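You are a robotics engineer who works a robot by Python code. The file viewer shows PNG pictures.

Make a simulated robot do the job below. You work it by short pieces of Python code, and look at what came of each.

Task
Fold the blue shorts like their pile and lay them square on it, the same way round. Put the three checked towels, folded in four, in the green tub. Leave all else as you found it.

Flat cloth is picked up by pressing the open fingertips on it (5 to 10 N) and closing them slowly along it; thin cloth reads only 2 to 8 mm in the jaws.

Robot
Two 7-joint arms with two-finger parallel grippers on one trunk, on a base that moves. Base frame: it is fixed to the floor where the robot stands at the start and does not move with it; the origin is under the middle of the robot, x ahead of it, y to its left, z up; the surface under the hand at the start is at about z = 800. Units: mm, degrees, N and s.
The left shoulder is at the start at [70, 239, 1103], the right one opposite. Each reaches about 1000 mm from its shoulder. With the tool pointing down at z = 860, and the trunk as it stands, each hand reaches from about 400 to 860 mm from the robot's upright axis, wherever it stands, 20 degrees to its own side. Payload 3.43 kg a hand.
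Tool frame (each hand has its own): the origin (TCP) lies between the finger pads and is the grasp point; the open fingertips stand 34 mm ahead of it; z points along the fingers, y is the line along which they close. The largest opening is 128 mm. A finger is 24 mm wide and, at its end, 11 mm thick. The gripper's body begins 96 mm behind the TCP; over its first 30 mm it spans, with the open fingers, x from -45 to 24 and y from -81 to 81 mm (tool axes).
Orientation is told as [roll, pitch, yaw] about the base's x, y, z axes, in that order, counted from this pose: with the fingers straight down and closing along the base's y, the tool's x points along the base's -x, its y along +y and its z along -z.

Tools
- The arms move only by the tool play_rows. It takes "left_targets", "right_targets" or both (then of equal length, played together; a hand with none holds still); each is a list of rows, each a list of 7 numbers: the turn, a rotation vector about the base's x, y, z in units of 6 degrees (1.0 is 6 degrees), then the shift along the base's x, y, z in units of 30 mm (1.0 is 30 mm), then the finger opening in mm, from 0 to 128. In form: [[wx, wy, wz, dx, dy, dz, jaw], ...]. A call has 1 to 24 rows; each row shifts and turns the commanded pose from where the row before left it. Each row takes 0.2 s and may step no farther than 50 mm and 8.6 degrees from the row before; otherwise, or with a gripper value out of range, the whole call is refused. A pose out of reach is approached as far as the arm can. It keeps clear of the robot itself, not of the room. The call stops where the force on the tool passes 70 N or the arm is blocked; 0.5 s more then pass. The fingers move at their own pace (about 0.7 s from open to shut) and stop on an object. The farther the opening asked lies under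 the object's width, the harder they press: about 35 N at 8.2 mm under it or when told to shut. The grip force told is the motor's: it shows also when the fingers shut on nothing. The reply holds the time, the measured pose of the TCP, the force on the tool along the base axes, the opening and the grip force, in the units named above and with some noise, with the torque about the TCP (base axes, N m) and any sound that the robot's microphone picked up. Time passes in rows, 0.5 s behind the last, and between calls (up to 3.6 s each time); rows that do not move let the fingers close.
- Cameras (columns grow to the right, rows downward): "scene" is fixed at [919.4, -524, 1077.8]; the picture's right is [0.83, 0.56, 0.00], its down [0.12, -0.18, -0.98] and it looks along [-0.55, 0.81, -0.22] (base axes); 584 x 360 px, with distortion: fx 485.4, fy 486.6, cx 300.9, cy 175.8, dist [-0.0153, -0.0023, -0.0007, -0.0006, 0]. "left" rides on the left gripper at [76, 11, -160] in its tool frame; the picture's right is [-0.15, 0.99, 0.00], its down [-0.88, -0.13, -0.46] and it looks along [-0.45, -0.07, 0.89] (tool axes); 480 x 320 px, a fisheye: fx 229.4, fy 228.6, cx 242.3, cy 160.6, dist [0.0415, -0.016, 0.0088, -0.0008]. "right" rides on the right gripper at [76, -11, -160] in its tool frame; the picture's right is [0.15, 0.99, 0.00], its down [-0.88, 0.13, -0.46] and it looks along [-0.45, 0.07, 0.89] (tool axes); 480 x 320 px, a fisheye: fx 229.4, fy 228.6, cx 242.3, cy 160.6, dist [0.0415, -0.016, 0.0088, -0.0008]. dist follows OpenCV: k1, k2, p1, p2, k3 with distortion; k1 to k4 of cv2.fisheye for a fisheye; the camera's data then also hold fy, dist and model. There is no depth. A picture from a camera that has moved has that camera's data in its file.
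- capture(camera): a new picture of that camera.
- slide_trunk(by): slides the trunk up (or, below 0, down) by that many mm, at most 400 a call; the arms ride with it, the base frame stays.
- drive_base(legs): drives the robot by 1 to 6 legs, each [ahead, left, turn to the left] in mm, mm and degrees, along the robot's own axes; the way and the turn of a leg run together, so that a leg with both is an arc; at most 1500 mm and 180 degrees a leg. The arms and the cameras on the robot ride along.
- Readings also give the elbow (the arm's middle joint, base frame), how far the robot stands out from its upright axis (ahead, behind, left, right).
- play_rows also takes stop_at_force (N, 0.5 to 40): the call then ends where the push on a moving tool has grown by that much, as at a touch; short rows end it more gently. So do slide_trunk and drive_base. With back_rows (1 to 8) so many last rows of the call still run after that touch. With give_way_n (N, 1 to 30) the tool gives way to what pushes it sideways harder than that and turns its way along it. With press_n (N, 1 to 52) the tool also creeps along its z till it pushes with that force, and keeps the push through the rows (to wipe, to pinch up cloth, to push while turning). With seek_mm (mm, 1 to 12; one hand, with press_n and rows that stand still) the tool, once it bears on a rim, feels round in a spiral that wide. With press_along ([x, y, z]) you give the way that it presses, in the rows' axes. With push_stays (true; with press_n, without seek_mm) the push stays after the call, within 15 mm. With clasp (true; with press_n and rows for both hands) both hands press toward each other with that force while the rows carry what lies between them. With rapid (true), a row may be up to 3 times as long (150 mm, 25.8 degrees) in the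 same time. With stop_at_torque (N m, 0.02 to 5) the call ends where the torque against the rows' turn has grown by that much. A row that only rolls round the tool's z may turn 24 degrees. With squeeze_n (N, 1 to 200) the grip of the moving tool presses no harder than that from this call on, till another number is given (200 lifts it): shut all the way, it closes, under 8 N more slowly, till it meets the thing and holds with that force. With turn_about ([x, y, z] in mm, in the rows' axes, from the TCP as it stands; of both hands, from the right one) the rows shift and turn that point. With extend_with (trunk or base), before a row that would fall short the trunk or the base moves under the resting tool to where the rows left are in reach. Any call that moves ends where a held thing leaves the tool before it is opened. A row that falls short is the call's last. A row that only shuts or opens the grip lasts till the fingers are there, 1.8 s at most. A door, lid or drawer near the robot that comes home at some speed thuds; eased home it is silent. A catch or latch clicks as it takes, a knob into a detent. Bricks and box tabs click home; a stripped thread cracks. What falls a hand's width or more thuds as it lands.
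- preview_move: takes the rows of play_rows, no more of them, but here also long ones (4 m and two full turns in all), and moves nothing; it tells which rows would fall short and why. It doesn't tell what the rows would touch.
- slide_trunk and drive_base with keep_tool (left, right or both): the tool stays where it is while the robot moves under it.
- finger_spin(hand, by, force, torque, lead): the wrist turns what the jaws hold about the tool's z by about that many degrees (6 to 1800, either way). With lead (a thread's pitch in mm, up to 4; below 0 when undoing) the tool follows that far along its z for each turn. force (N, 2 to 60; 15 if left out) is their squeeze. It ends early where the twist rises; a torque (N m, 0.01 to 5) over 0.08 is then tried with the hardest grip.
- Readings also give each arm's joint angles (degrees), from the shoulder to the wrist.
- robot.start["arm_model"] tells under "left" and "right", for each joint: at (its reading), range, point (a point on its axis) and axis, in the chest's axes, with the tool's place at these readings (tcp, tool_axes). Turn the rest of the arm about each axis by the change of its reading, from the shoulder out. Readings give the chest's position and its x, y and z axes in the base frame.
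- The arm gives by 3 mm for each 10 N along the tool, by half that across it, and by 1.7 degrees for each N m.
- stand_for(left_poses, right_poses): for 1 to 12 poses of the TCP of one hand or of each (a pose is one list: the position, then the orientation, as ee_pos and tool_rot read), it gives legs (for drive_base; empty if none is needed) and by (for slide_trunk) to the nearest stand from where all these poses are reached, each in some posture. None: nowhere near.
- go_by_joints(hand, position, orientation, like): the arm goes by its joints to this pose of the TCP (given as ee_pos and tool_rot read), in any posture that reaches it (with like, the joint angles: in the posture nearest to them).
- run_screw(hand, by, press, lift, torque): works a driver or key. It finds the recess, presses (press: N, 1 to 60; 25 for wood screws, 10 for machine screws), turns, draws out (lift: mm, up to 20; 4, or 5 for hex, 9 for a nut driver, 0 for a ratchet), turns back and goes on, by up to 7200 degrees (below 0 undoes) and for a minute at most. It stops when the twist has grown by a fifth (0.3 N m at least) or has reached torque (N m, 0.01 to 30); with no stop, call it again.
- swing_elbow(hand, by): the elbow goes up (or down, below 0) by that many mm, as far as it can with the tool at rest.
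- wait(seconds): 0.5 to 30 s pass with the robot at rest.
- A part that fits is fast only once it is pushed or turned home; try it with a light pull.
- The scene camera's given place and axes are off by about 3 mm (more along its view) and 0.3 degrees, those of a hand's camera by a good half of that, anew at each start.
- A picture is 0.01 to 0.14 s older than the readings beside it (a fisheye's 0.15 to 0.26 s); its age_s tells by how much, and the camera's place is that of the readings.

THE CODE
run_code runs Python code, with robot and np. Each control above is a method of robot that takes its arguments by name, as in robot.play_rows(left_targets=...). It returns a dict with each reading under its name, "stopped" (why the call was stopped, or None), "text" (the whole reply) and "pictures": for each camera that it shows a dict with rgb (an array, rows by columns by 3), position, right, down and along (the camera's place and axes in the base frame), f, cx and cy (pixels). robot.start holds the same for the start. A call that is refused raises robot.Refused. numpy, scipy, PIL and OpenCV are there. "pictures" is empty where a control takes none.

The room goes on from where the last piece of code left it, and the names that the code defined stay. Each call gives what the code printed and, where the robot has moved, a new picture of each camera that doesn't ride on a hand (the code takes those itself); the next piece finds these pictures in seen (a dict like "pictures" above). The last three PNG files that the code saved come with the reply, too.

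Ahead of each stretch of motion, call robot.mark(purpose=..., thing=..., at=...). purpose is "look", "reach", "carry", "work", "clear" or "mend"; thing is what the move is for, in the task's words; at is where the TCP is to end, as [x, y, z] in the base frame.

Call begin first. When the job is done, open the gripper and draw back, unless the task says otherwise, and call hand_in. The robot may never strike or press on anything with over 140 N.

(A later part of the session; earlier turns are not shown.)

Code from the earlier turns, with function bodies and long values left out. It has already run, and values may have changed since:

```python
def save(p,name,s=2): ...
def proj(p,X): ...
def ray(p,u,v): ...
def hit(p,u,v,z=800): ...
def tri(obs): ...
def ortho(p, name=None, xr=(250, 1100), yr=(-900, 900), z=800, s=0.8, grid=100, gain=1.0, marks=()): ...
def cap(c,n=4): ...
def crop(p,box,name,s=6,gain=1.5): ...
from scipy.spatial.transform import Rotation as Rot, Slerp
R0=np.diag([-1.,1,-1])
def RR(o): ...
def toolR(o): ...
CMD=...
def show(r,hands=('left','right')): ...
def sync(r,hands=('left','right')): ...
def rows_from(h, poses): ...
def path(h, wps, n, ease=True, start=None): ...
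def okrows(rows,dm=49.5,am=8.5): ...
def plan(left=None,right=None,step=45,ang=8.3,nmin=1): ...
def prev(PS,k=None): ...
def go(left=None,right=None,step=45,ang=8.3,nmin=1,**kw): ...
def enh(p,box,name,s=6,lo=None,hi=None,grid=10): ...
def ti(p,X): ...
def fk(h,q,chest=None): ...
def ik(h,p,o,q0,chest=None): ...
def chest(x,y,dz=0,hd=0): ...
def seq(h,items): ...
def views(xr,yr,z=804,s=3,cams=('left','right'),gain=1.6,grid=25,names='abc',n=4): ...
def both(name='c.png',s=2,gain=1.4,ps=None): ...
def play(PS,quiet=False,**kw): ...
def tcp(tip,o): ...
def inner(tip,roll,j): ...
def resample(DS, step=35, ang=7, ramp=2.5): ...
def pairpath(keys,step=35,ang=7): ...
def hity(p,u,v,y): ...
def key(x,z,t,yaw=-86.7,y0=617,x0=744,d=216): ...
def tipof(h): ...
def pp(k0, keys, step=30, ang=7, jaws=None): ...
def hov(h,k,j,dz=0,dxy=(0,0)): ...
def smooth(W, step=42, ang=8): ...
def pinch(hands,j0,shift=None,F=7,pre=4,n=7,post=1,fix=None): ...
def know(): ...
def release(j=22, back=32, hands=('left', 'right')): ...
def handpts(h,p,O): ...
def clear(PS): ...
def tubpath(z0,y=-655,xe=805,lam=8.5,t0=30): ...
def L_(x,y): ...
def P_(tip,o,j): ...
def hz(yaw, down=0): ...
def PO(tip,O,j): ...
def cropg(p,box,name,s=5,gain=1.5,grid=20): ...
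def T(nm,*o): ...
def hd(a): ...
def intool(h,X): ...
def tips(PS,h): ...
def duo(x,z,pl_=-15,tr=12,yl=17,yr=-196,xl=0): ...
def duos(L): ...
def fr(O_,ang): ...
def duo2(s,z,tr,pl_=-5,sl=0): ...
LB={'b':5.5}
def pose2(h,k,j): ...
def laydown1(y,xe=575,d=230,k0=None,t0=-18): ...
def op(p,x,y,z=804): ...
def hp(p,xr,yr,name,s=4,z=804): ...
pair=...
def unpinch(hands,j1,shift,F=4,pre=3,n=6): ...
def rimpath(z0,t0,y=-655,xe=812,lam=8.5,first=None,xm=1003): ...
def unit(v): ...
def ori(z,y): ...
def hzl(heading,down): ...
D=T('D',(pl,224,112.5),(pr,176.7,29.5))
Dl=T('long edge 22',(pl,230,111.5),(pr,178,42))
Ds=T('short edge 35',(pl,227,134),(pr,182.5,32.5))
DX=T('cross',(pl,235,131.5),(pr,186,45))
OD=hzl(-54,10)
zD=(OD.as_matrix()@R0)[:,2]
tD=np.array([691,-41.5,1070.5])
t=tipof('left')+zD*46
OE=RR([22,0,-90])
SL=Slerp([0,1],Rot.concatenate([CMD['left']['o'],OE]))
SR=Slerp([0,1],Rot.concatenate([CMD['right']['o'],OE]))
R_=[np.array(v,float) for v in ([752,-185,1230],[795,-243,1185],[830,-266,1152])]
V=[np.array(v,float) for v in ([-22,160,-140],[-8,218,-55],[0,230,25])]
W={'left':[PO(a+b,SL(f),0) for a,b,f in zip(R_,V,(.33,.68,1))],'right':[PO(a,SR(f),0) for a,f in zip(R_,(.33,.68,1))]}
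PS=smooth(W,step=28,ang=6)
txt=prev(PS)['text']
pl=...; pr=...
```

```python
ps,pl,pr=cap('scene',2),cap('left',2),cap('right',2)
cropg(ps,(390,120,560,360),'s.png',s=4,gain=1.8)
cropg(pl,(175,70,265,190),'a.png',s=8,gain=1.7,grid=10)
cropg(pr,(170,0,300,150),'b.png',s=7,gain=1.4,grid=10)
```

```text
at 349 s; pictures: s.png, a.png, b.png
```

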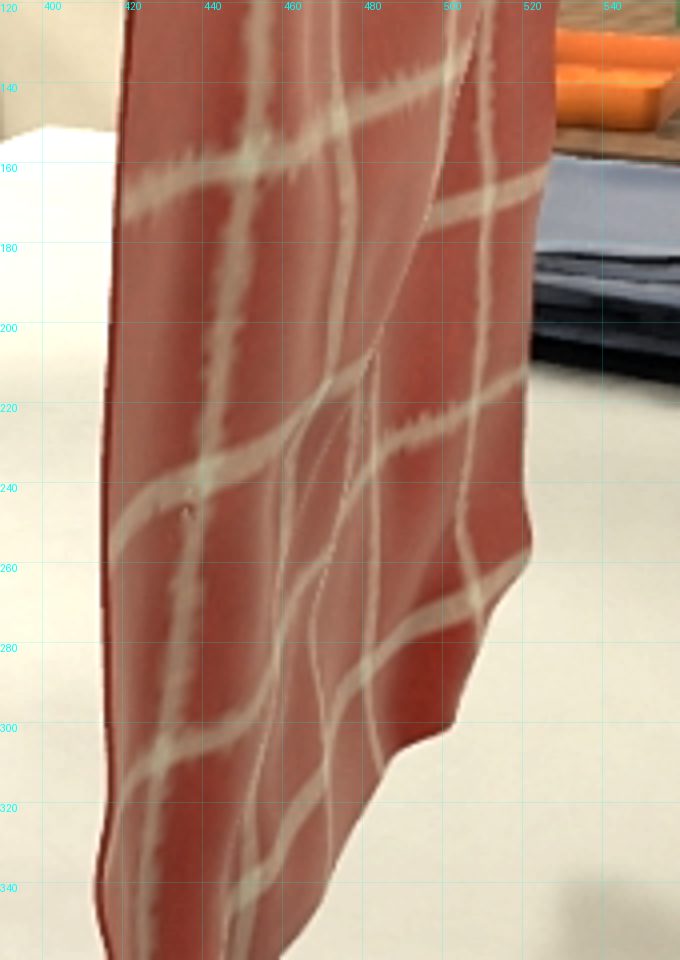

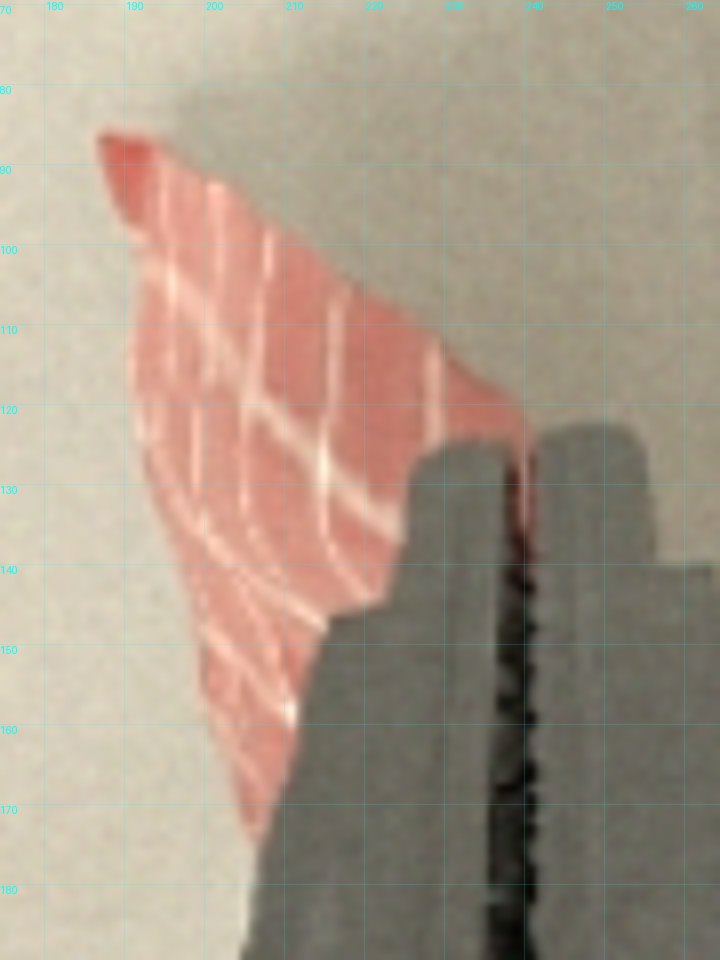

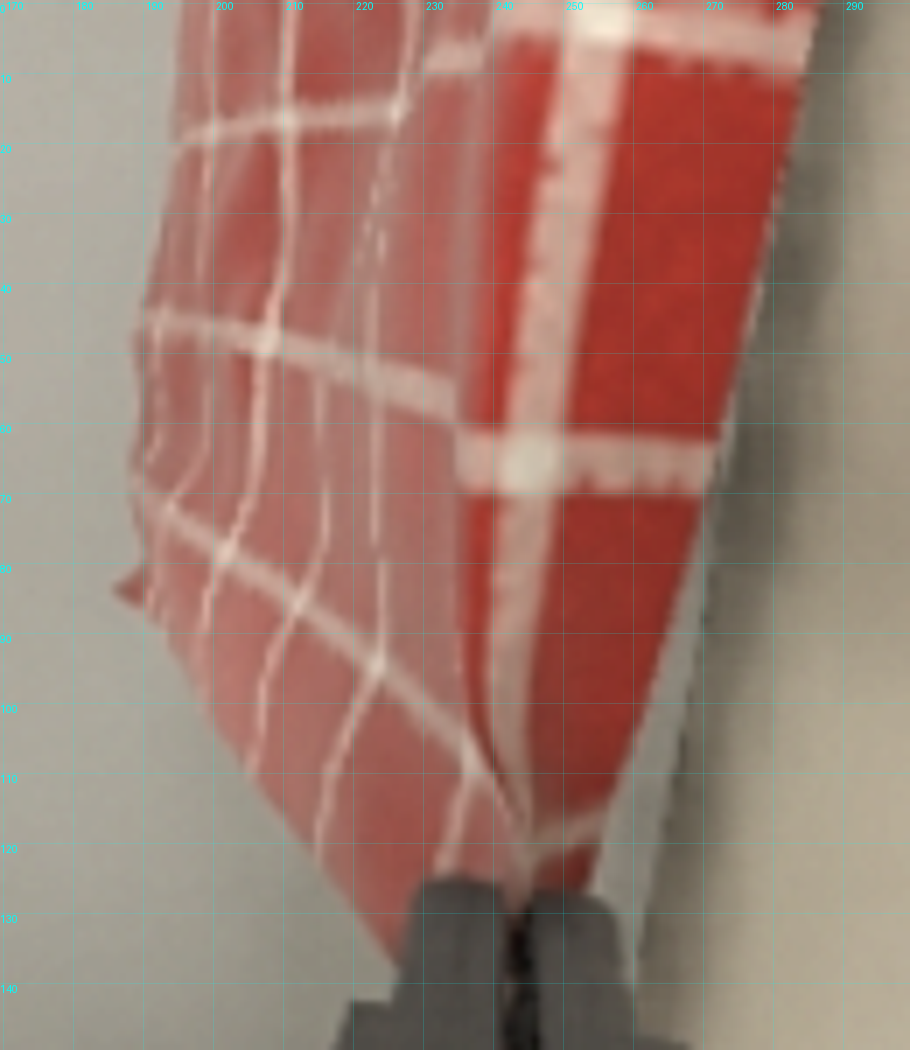

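```python
P1=T('line end L',(pl,194,87),(ps,522,258))
P0=T('line2 end L',(pl,202,92),(ps,520.5,213))
print(P1-P0,np.linalg.norm(P1-P0))
d_=ray(pl,186.7,86.3);d_=d_/np.linalg.norm(d_)
for s in np.arange(470,530,6):
    X=pl['position']+d_*s;print(X.round(),np.linalg.norm(X-P1).round())
for (u,v) in [(502,301),(486,312),(472,338)]:
    dd=ray(ps,u,v);print([ (ps['position']+dd*(x-ps['position'][0])/dd[0]).round() for x in (820,830,840)])
print([hit(pr,186,84,z).round() for z in (855,865)])
```

```text
line end L [844. -16. 889.] [0.1 0.1]
line2 end L [844. -23. 939.] [4.6 4.6]
[ 3.24397005e-03  7.58526861e+00 -4.97651870e+01] 50.339945837549216
[829. -10. 897.] 19.0
[829. -11. 891.] 16.0
[830. -11. 885.] 15.0
[831. -12. 880.] 17.0
[832. -12. 874.] 20.0
[833. -13. 868.] 24.0
[833. -14. 862.] 29.0
[834. -14. 856.] 35.0
[835. -15. 850.] 40.0
[836. -16. 844.] 46.0
[array([820.,  37., 812.]), array([830., -19., 839.]), array([840., -76., 866.])]
[array([820., -43., 834.]), array([830., -91., 858.]), array([ 840., -140.,  883.])]
[array([820., -93., 829.]), array([ 830., -136.,  854.]), array([ 840., -179.,  879.])]
[array([ 826., -271.,  855.]), array([ 824., -269.,  865.])]
at 349 s; pictures: none, as the robot has not moved
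```

```python
robot.mark(purpose='work',thing='red checked towel',at=[622,-150,1025])
def two(x,z,tl,tr,dz=25,dx=0,yl=-36,yr=-267,yawl=-90,yawr=-90): return {'left':PO([x+dx,yl,z+dz],[tl,0,yawl],0),'right':PO([x,yr,z],[tr,0,yawr],0)}
L=[two(820,1108,22,22),two(785,1083,21,21),two(722,1066,18,18),two(668,1030,13,13),two(625,980,8,8)]
PS=smooth(duos(L),step=22,ang=6)
txt=prev(PS)['text'];print(len(PS['left']),txt[:400])
if 'every row' in txt:
    r=play(PS)
    ps,pl,pr=cap('scene',3),cap('left',4),cap('right',4)
    both('c.png',2,1.3,(pl,pr));save(ps,'s.png',2)
    pair(pl,pr,(570,830),(-220,20),(-320,-80),z=802)
```

```text
every row is in reach
15 every row is in reach
t 353.0 stopped: None
  left [620.5, -35.8, 1038.8] [8.2, 0.2, -89.9] F [0.4, 0.1, 0.3] gap 1.9 grip 35.2 q [126.1, 38.5, -106.7, 120.9, 109.0, -80.5, -12.4]
  right [620.0, -266.8, 1013.3] [8.0, 0.2, -89.7] F [0.8, 0.2, 0.5] gap 2.2 grip 35.5 q [121.4, 25.8, -104.1, 117.7, -72.9, 77.3, -2.7]
at 353 s; pictures: scene, c.png, s.png, o.png
```

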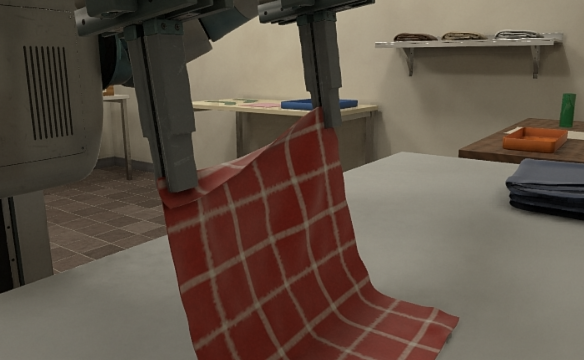

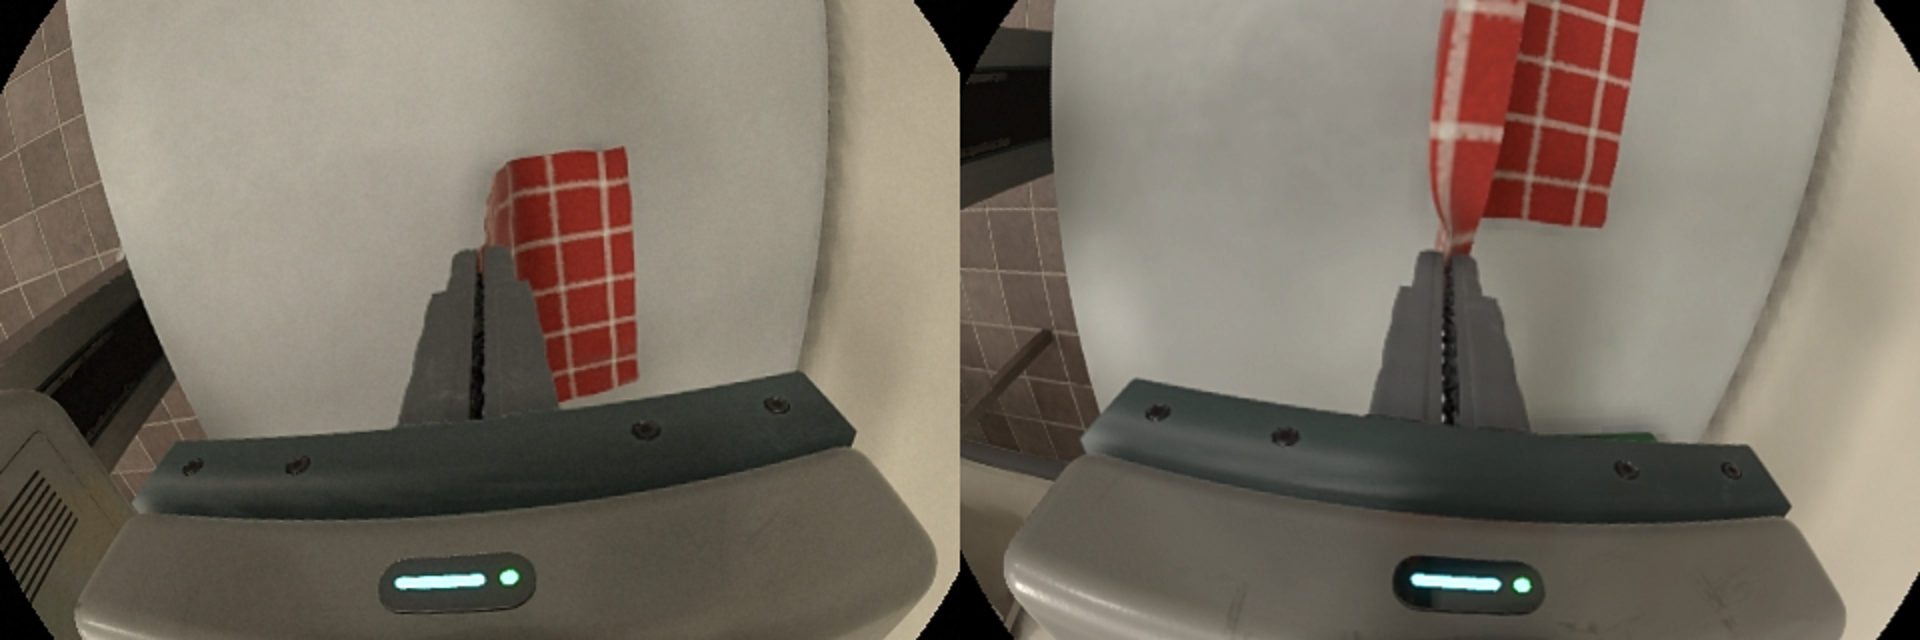

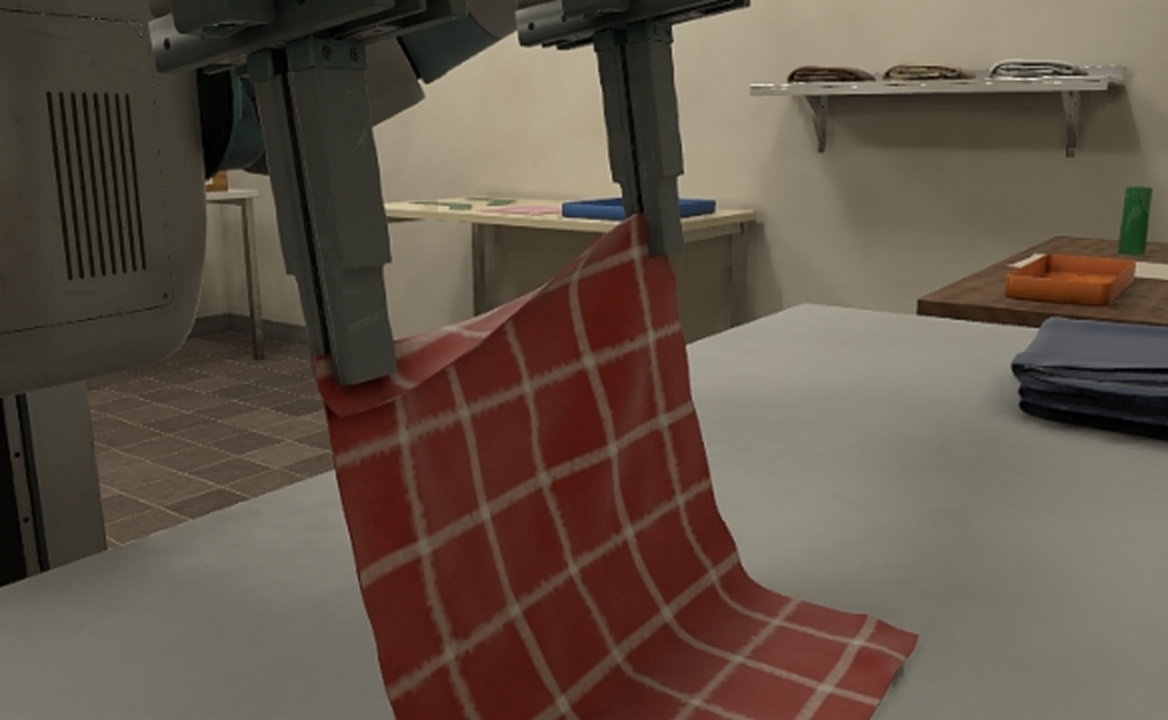

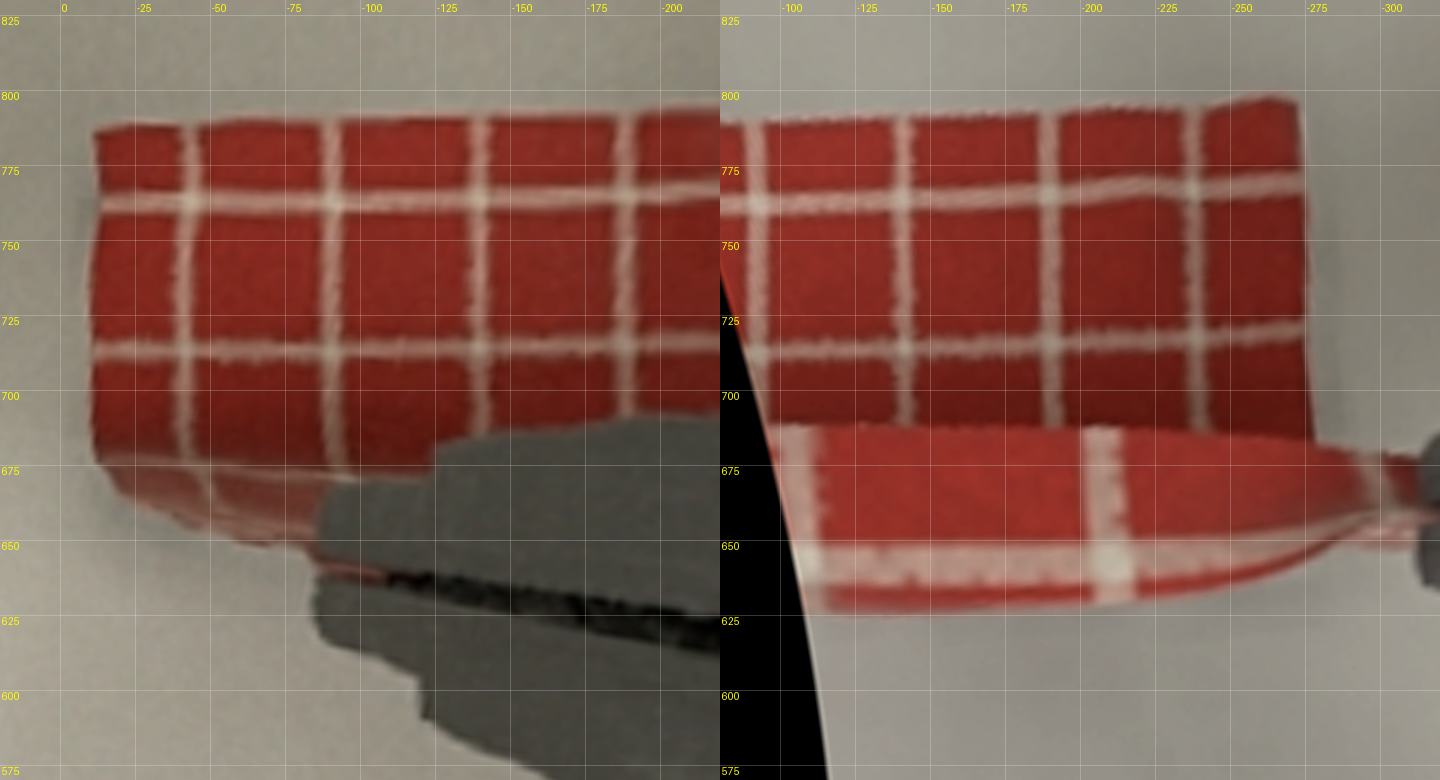

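```python
robot.mark(purpose='work',thing='red checked towel',at=[765,-142,840])
def two2(l,r_,tl,tr,yaw=-88): return {'left':PO(l,[tl,0,yaw],0),'right':PO(r_,[tr,0,yaw],0)}
L=[two2([604,-32,975],[609,-264,950],2,3,-89),two2([608,-29,950],[615,-261,924],-5,0),two2([675,-28,934],[675,-260,910],-16,0),two2([733,-27,880],[723,-259,864],-28,0),two2([762,-26,812],[748,-258,808],-35,0)]
PS=smooth(duos(L),step=22,ang=6)
txt=prev(PS)['text'];print(len(PS['left']),txt[:400]);clear(PS)
if 'every row' in txt:
    r=play(PS)
    ps,pl,pr=cap('scene',3),cap('left',4),cap('right',4)
    both('c.png',2,1.3,(pl,pr));save(ps,'s.png',2)
    pair(pl,pr,(570,830),(-220,20),(-320,-80),z=803)
```

```text
every row is in reach
16 every row is in reach
hand clearance [76, 76, 77, 79, 82, 85, 89, 94, 100, 103, 106, 109, 111, 114, 117, 118]
t 356.6 stopped: None
  left [782.0, -25.4, 839.8] [-35.0, -0.1, -88.0] F [-0.7, -1.4, 0.9] gap 1.9 grip 35.2 q [92.5, 13.0, -113.6, 43.8, 126.0, -106.4, -59.6]
  right [748.4, -258.0, 842.4] [0.0, -0.2, -88.0] F [0.3, 0.2, 0.4] gap 2.4 grip 35.1 q [101.9, 18.4, -111.4, 90.5, -78.8, 72.6, -23.6]
at 357 s; pictures: scene, c.png, s.png, o.png
```

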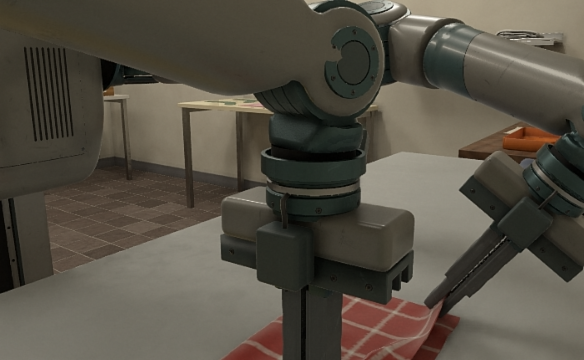

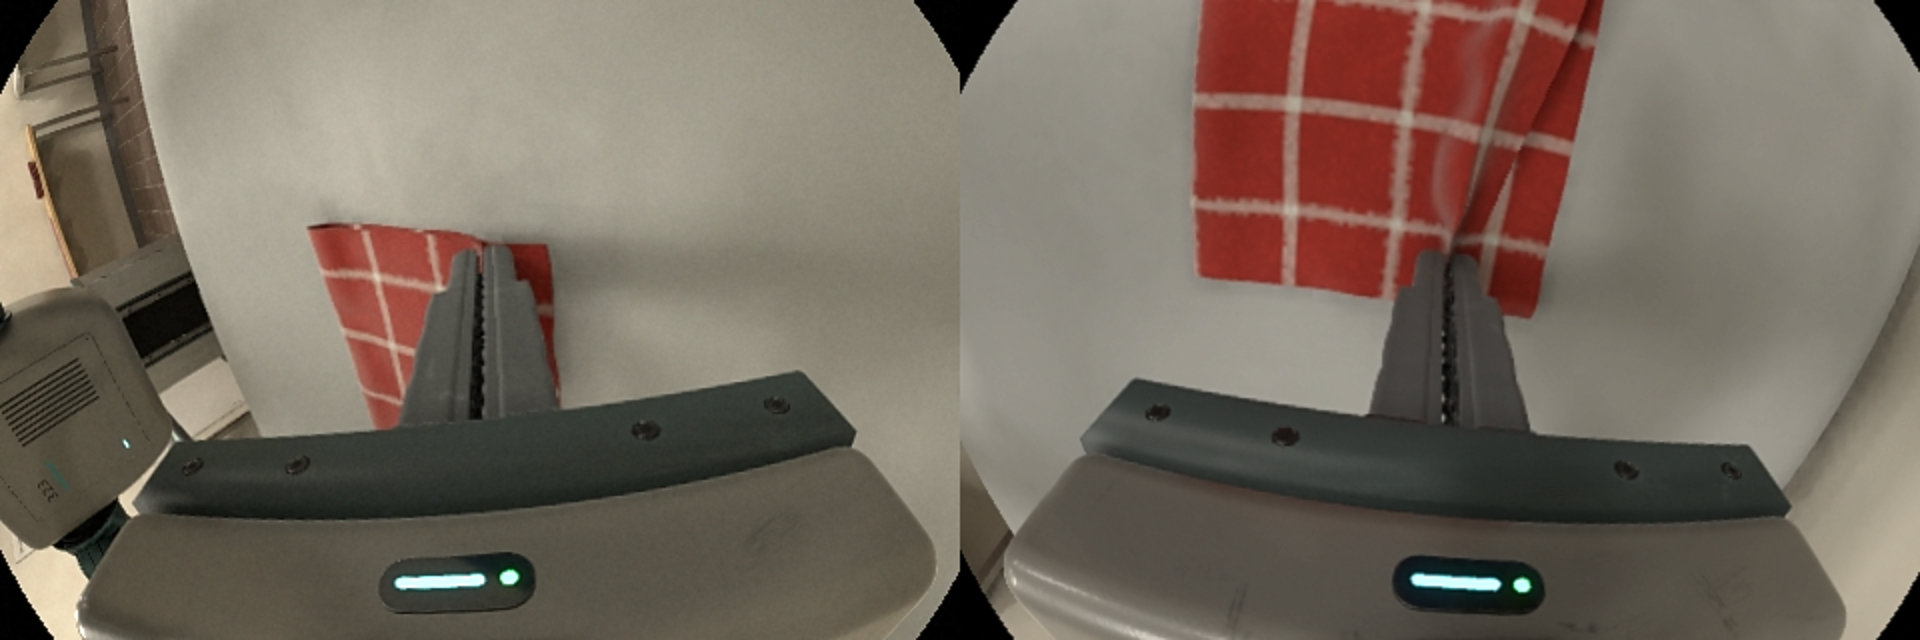

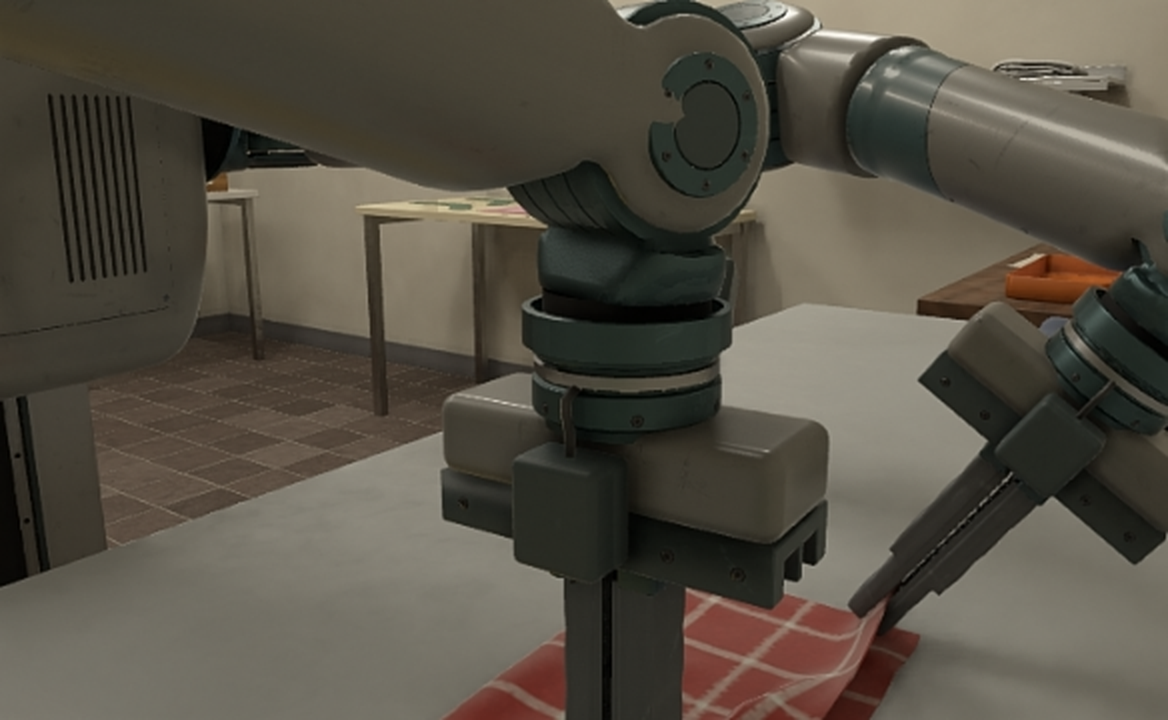

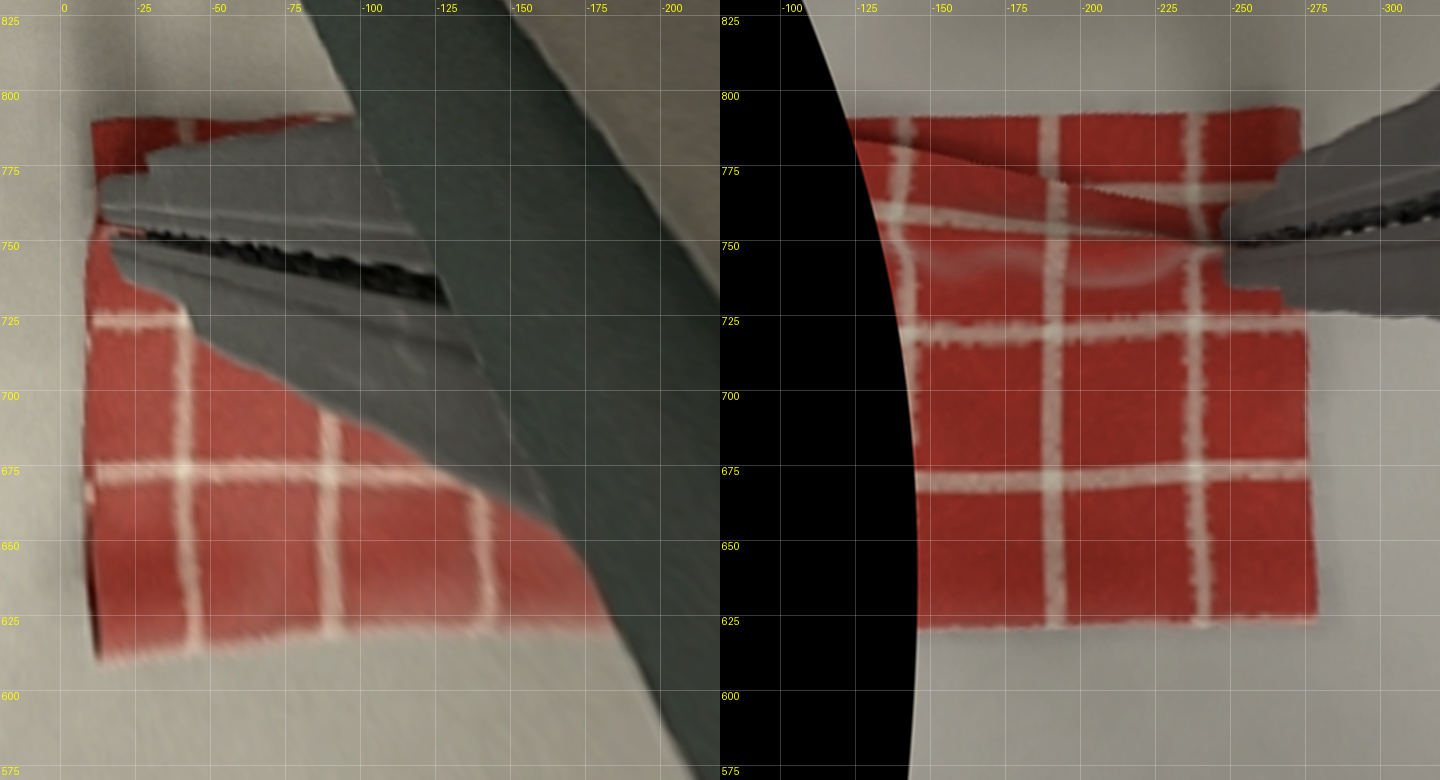

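```python
robot.mark(purpose='work',thing='red checked towel',at=[765,-258,838])
r=unpinch(['right'],35,{'right':hd(2)*17},F=4)
CMD['right']['p']=CMD['right']['p']-[0,0,1.5]
robot.mark(purpose='reach',thing='red checked towel',at=[696,-142,872])
LB['b']=-5.5
k2=[696.5,-142.5,809,0.5,0,119,8.5]
tl,tr=tipof('left'),tipof('right');Ol=CMD['left']['o'];Tl=Ol.as_matrix()@R0;ax=Tl[:,1]*np.sign(Tl[2,1])
W={'left':[PO(tl+ax*6,Ol,16),PO(tl+ax*8+[30,0,10],Ol,22),PO([785,-22,868],[-26,0,-84],34),PO([700,-50,880],Rot.from_euler('z',-58,degrees=True)*Rot.from_euler('x',-10,degrees=True)*Rot.from_euler('y',-4,degrees=True),48),PO([646,-102,868],Rot.from_euler('z',-26,degrees=True)*Rot.from_euler('y',-10,degrees=True),60),hov('left',k2,64,dz=30)],
   'right':[P_(tr+[0,0,6],[0,0,-88],36),P_(tr+[0,0,26],[0,0,-88],38),P_([768,-256,852],[0,0,-80],42),P_([774,-238,866],[0,0,-56],50),PO([772,-188,864],Rot.from_euler('z',-26,degrees=True)*Rot.from_euler('y',2,degrees=True),60),hov('right',k2,64,dz=30)]}
PS=smooth(W,step=30)
txt=prev(PS)['text'];print(len(PS['left']),txt[:400]);clear(PS);print(tips(PS,'left').round()[:6],[round(p[2]) for p in PS['left']][:6])
pr=cap('right',3);cropg(pr,(100,0,340,180),'b.png',s=4,gain=1.3)
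```

```text
t 359.0 stopped: None
  right [764.5, -257.2, 836.8] [-0.2, -0.1, -88.1] F [-0.7, 0.4, 4.1] gap 34.7 grip 0.1 q [100.6, 17.4, -111.2, 86.2, -78.3, 73.1, -26.6]
every row is in reach
17 every row is in reach
hand clearance [111, 119, 119, 115, 106, 94, 86, 81, 74, 63, 53, 45, 39, 33, 28, 24, 23]
[[760. -26. 818.]
 [782. -26. 824.]
 [786. -24. 848.]
 [784. -22. 869.]
 [771. -26. 874.]
 [747. -33. 877.]] [17, 21, 28, 35, 38, 41]
at 359 s; pictures: scene, b.png
```

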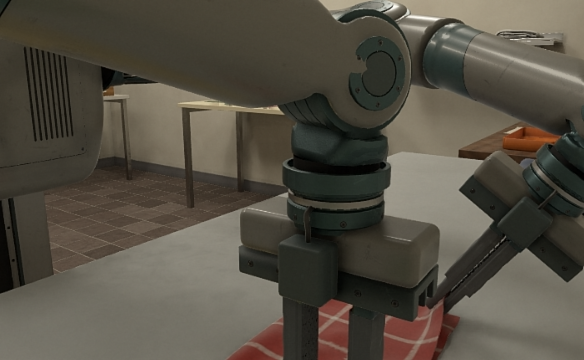

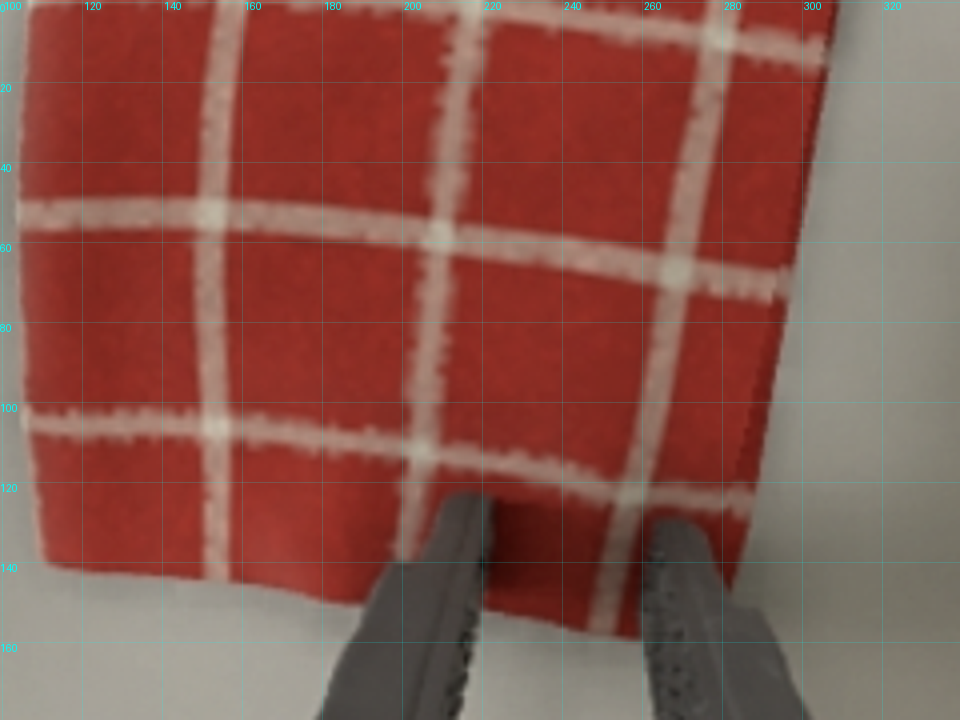

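```python
W['left'][1]=PO(tl+ax*8+[38,0,12],Ol,22);W['left'][2]=PO([788,-22,870],[-26,0,-84],34)
PS=smooth(W,step=26)
for h in PS: PS[h]=[(CMD[h]['p']+(ax*3 if h=='left' else 0),CMD[h]['o'],12 if h=='left' else CMD[h]['j'])]+PS[h]
txt=prev(PS)['text'];print(len(PS['left']),txt[:400]);print(tips(PS,'left').round()[:6])
if 'every row' in txt:
    r=play(PS)
    ps,pl,pr=cap('scene',3),cap('left',4),cap('right',4)
    both('c.png',2,1.3,(pl,pr))
    pair(pl,pr,(580,830),(-310,20),(-310,20),s=2.6)
```

```text
every row is in reach
19 every row is in reach
[[760. -26. 814.]
 [759. -26. 817.]
 [778. -26. 822.]
 [794. -26. 835.]
 [792. -23. 858.]
 [784. -23. 872.]]
t 363.4 stopped: None
  left [628.6, -143.2, 871.8] [0.0, -13.9, 0.5] F [-0.1, 0.7, 0.1] gap 63.8 grip 0.0 q [120.0, 16.1, -125.6, 123.7, 85.9, -56.0, 104.4]
  right [758.5, -142.3, 872.3] [0.0, 3.0, 0.4] F [1.1, 0.1, 0.5] gap 64.2 grip 0.1 q [97.4, 4.4, -101.4, 73.5, -77.2, 82.9, -112.9]
at 363 s; pictures: scene, c.png, o.png
```

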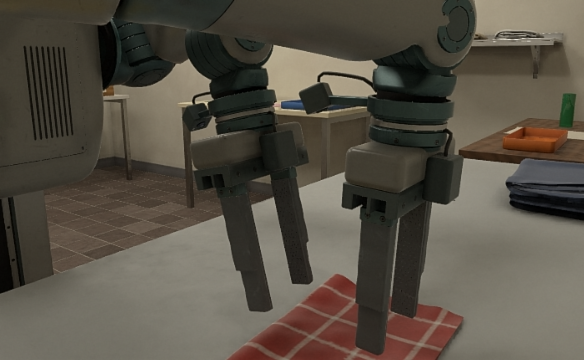

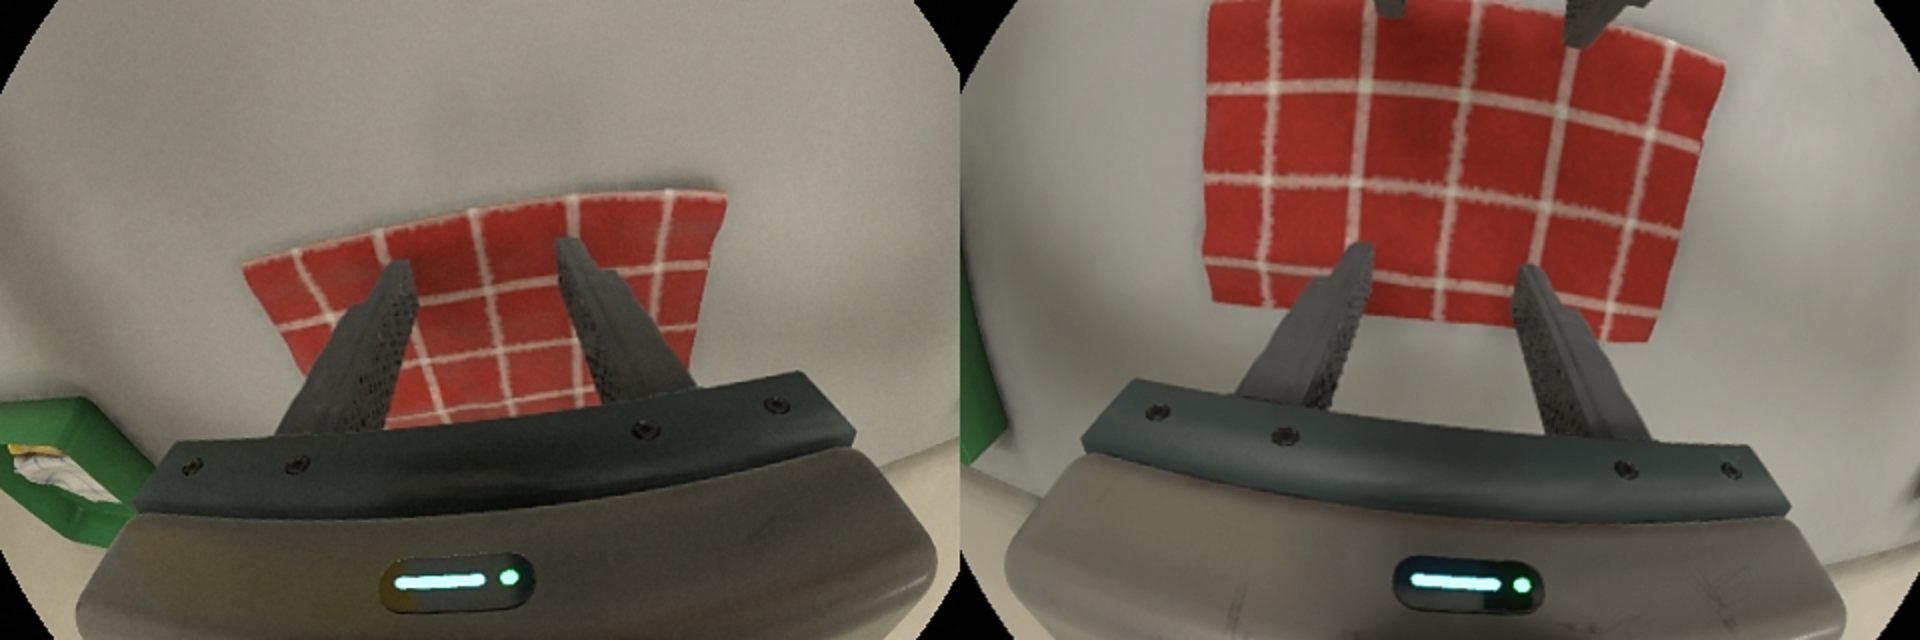

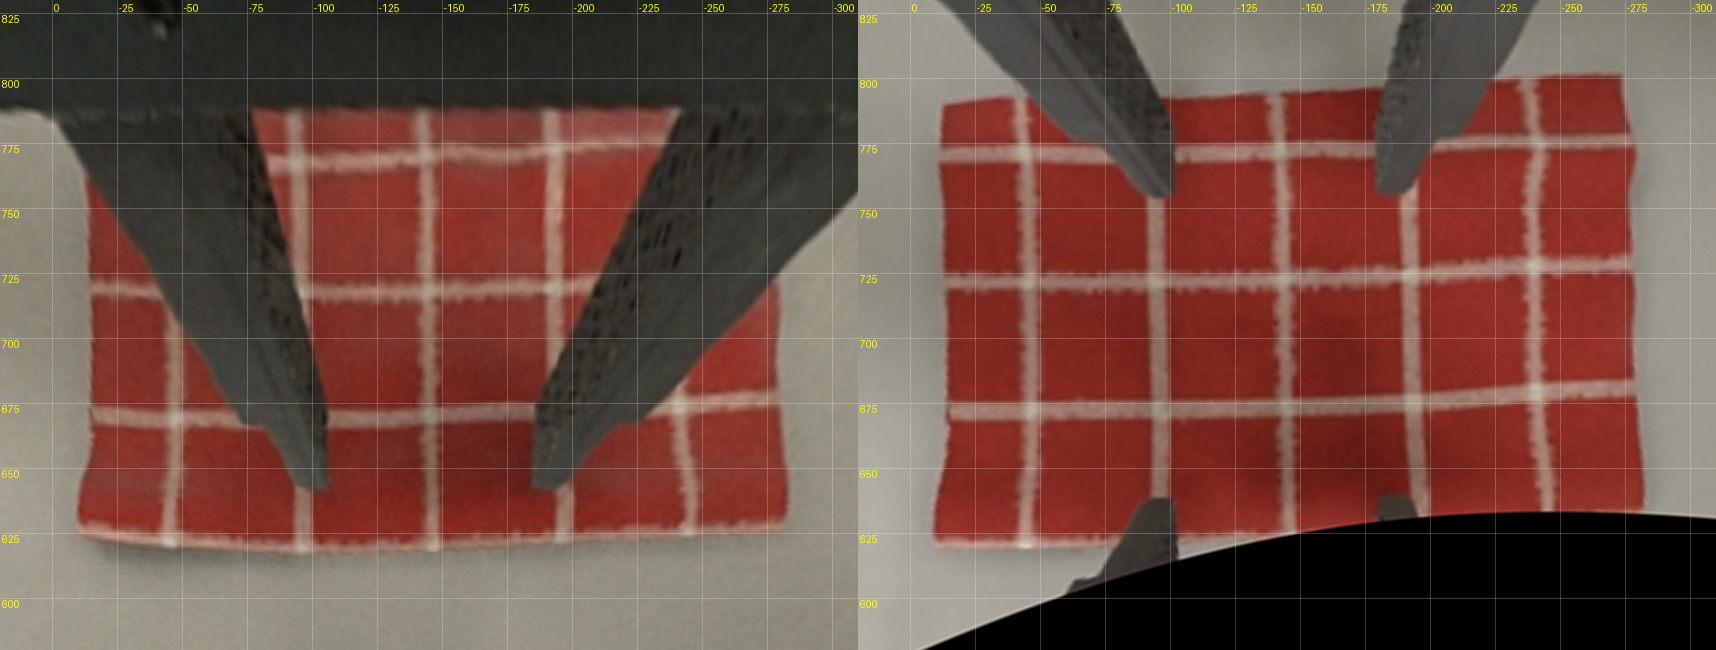

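```python
robot.mark(purpose='reach',thing='red checked towel',at=[699,-145,840])
k2=[699,-145,808.5,1,0,120,8.5]
PS=smooth({h:[pose2(h,k2,64)] for h in('left','right')},step=12)
r=play(PS,quiet=True)
r=pinch(['left','right'],64,F=10,pre=4,n=11)
pl,pr=cap('left',4),cap('right',4)
both('c.png',2,1.2,(pl,pr))
```

```text
t 373.1 stopped: None
  left [632.6, -146.3, 837.3] [-0.2, -14.2, 0.8] F [0.0, 2.0, 11.4] gap 7.0 grip 3.7 q [115.6, 15.1, -126.9, 122.5, 80.5, -55.7, 107.4]
  right [759.9, -143.2, 836.7] [0.1, 2.8, 1.0] F [1.1, 0.0, 8.9] gap 6.9 grip 5.4 q [94.5, 4.2, -102.6, 73.0, -79.6, 80.6, -113.8]
at 373 s; pictures: scene, c.png
```

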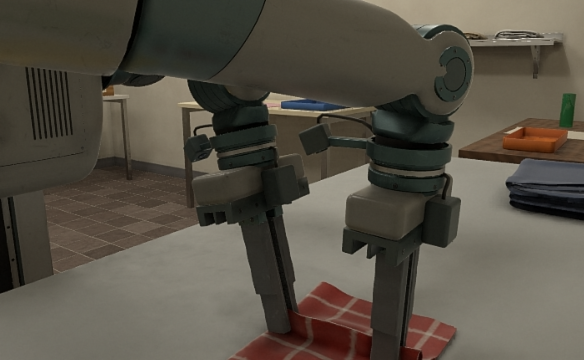

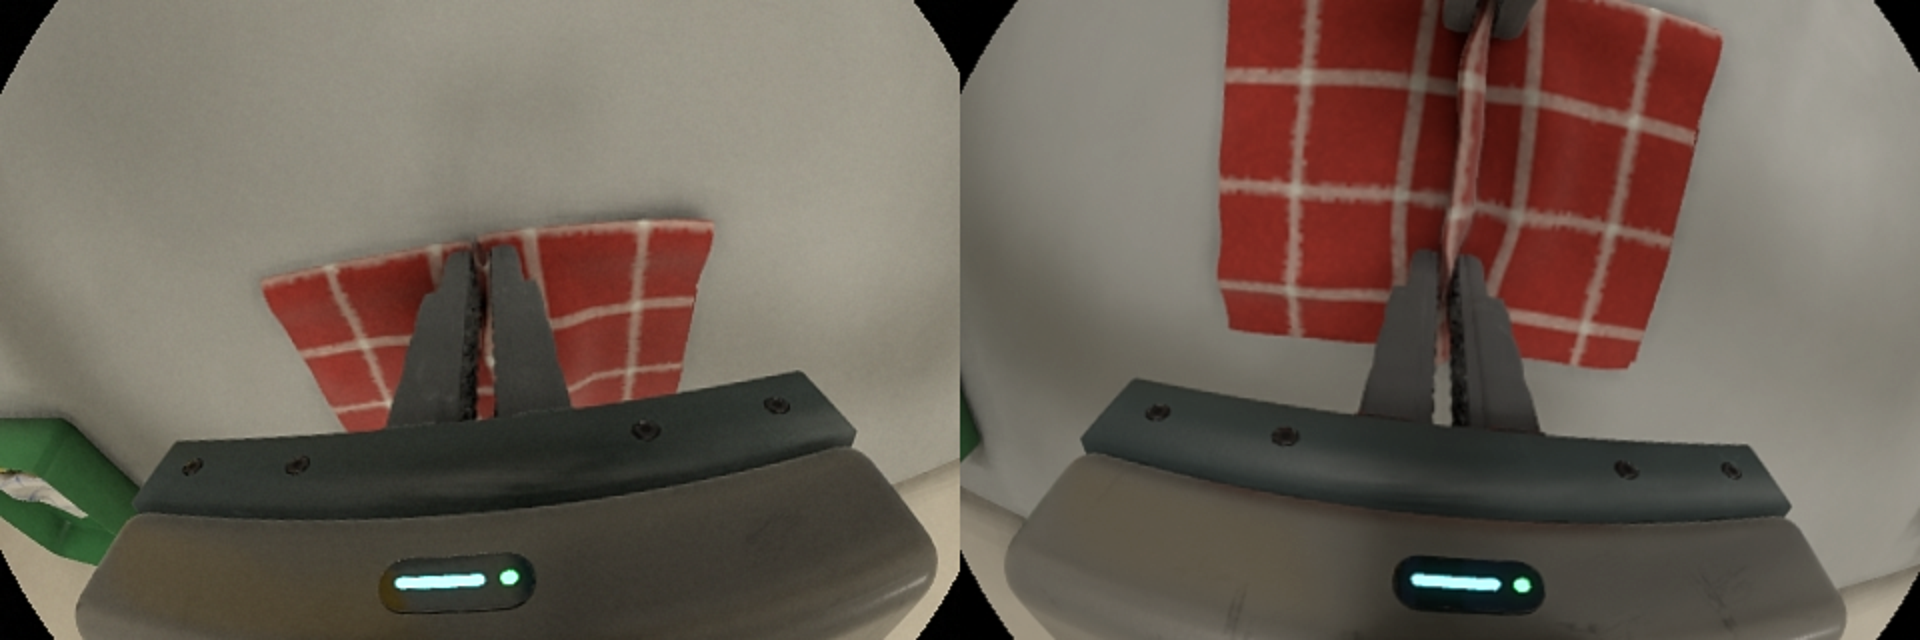

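```python
robot.mark(purpose='carry',thing='red checked towel',at=[720,-200,1030])
for h in('left','right'): CMD[h]['p']=CMD[h]['p']-[0,0,3.5]
PS={h:[(CMD[h]['p']+[0,0,dz],CMD[h]['o'],0) for dz in (2,4,7,12)] for h in('left','right')}
r=play(PS)
if min(r['left_grip_force'],r['right_grip_force'])>15 and max(r['left_finger_gap'],r['right_finger_gap'])<6 and min(r['left_finger_gap'],r['right_finger_gap'])>3:
    k0=know();k0[6]=8.5;d=k0[5]
    PS=pp(k0,[[k0[0],k0[1],900,k0[3],0,d,8.5],[k0[0]+4,k0[1]-8,965,-22,6,d,8.5],[720,-280,1010,-90,36,d,8.5]])
    txt=prev(PS)['text'];print(len(PS['left']),txt[:400]);clear(PS)
    if 'every row' in txt: r=play(PS)
ps,pl,pr=cap('scene',2),cap('left',3),cap('right',3)
both('c.png',2,1.2,(pl,pr));save(ps,'s.png',2)
```

```text
t 374.6 stopped: None
  left [633.0, -146.1, 844.6] [-0.2, -14.0, 0.8] F [0.4, 0.8, -0.2] gap 4.0 grip 34.9 q [116.4, 15.4, -126.3, 122.7, 81.7, -56.1, 106.8]
  right [760.1, -143.9, 843.3] [-0.1, 3.1, 1.0] F [0.8, 0.1, 0.0] gap 3.5 grip 34.9 q [95.0, 4.2, -102.2, 73.0, -79.0, 81.4, -113.8]
every row is in reach
19 every row is in reach
hand clearance [20, 20, 21, 21, 21, 21, 21, 21, 21, 21, 21, 21, 21, 21, 21, 21, 21, 21, 21]
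t 379.7 stopped: None
  left [700.5, -213.1, 1036.7] [36.9, -11.4, -98.0] F [-0.2, 1.6, -0.2] gap 3.8 grip 34.7 q [127.0, 20.0, -112.9, 120.8, 74.9, -56.7, 14.5]
  right [699.8, -341.3, 1037.1] [36.3, 2.5, -88.1] F [0.2, 1.0, -0.3] gap 3.4 grip 34.9 q [120.0, 38.8, -104.1, 128.0, -105.6, 76.0, 1.4]
at 381 s; pictures: scene, c.png, s.png
```

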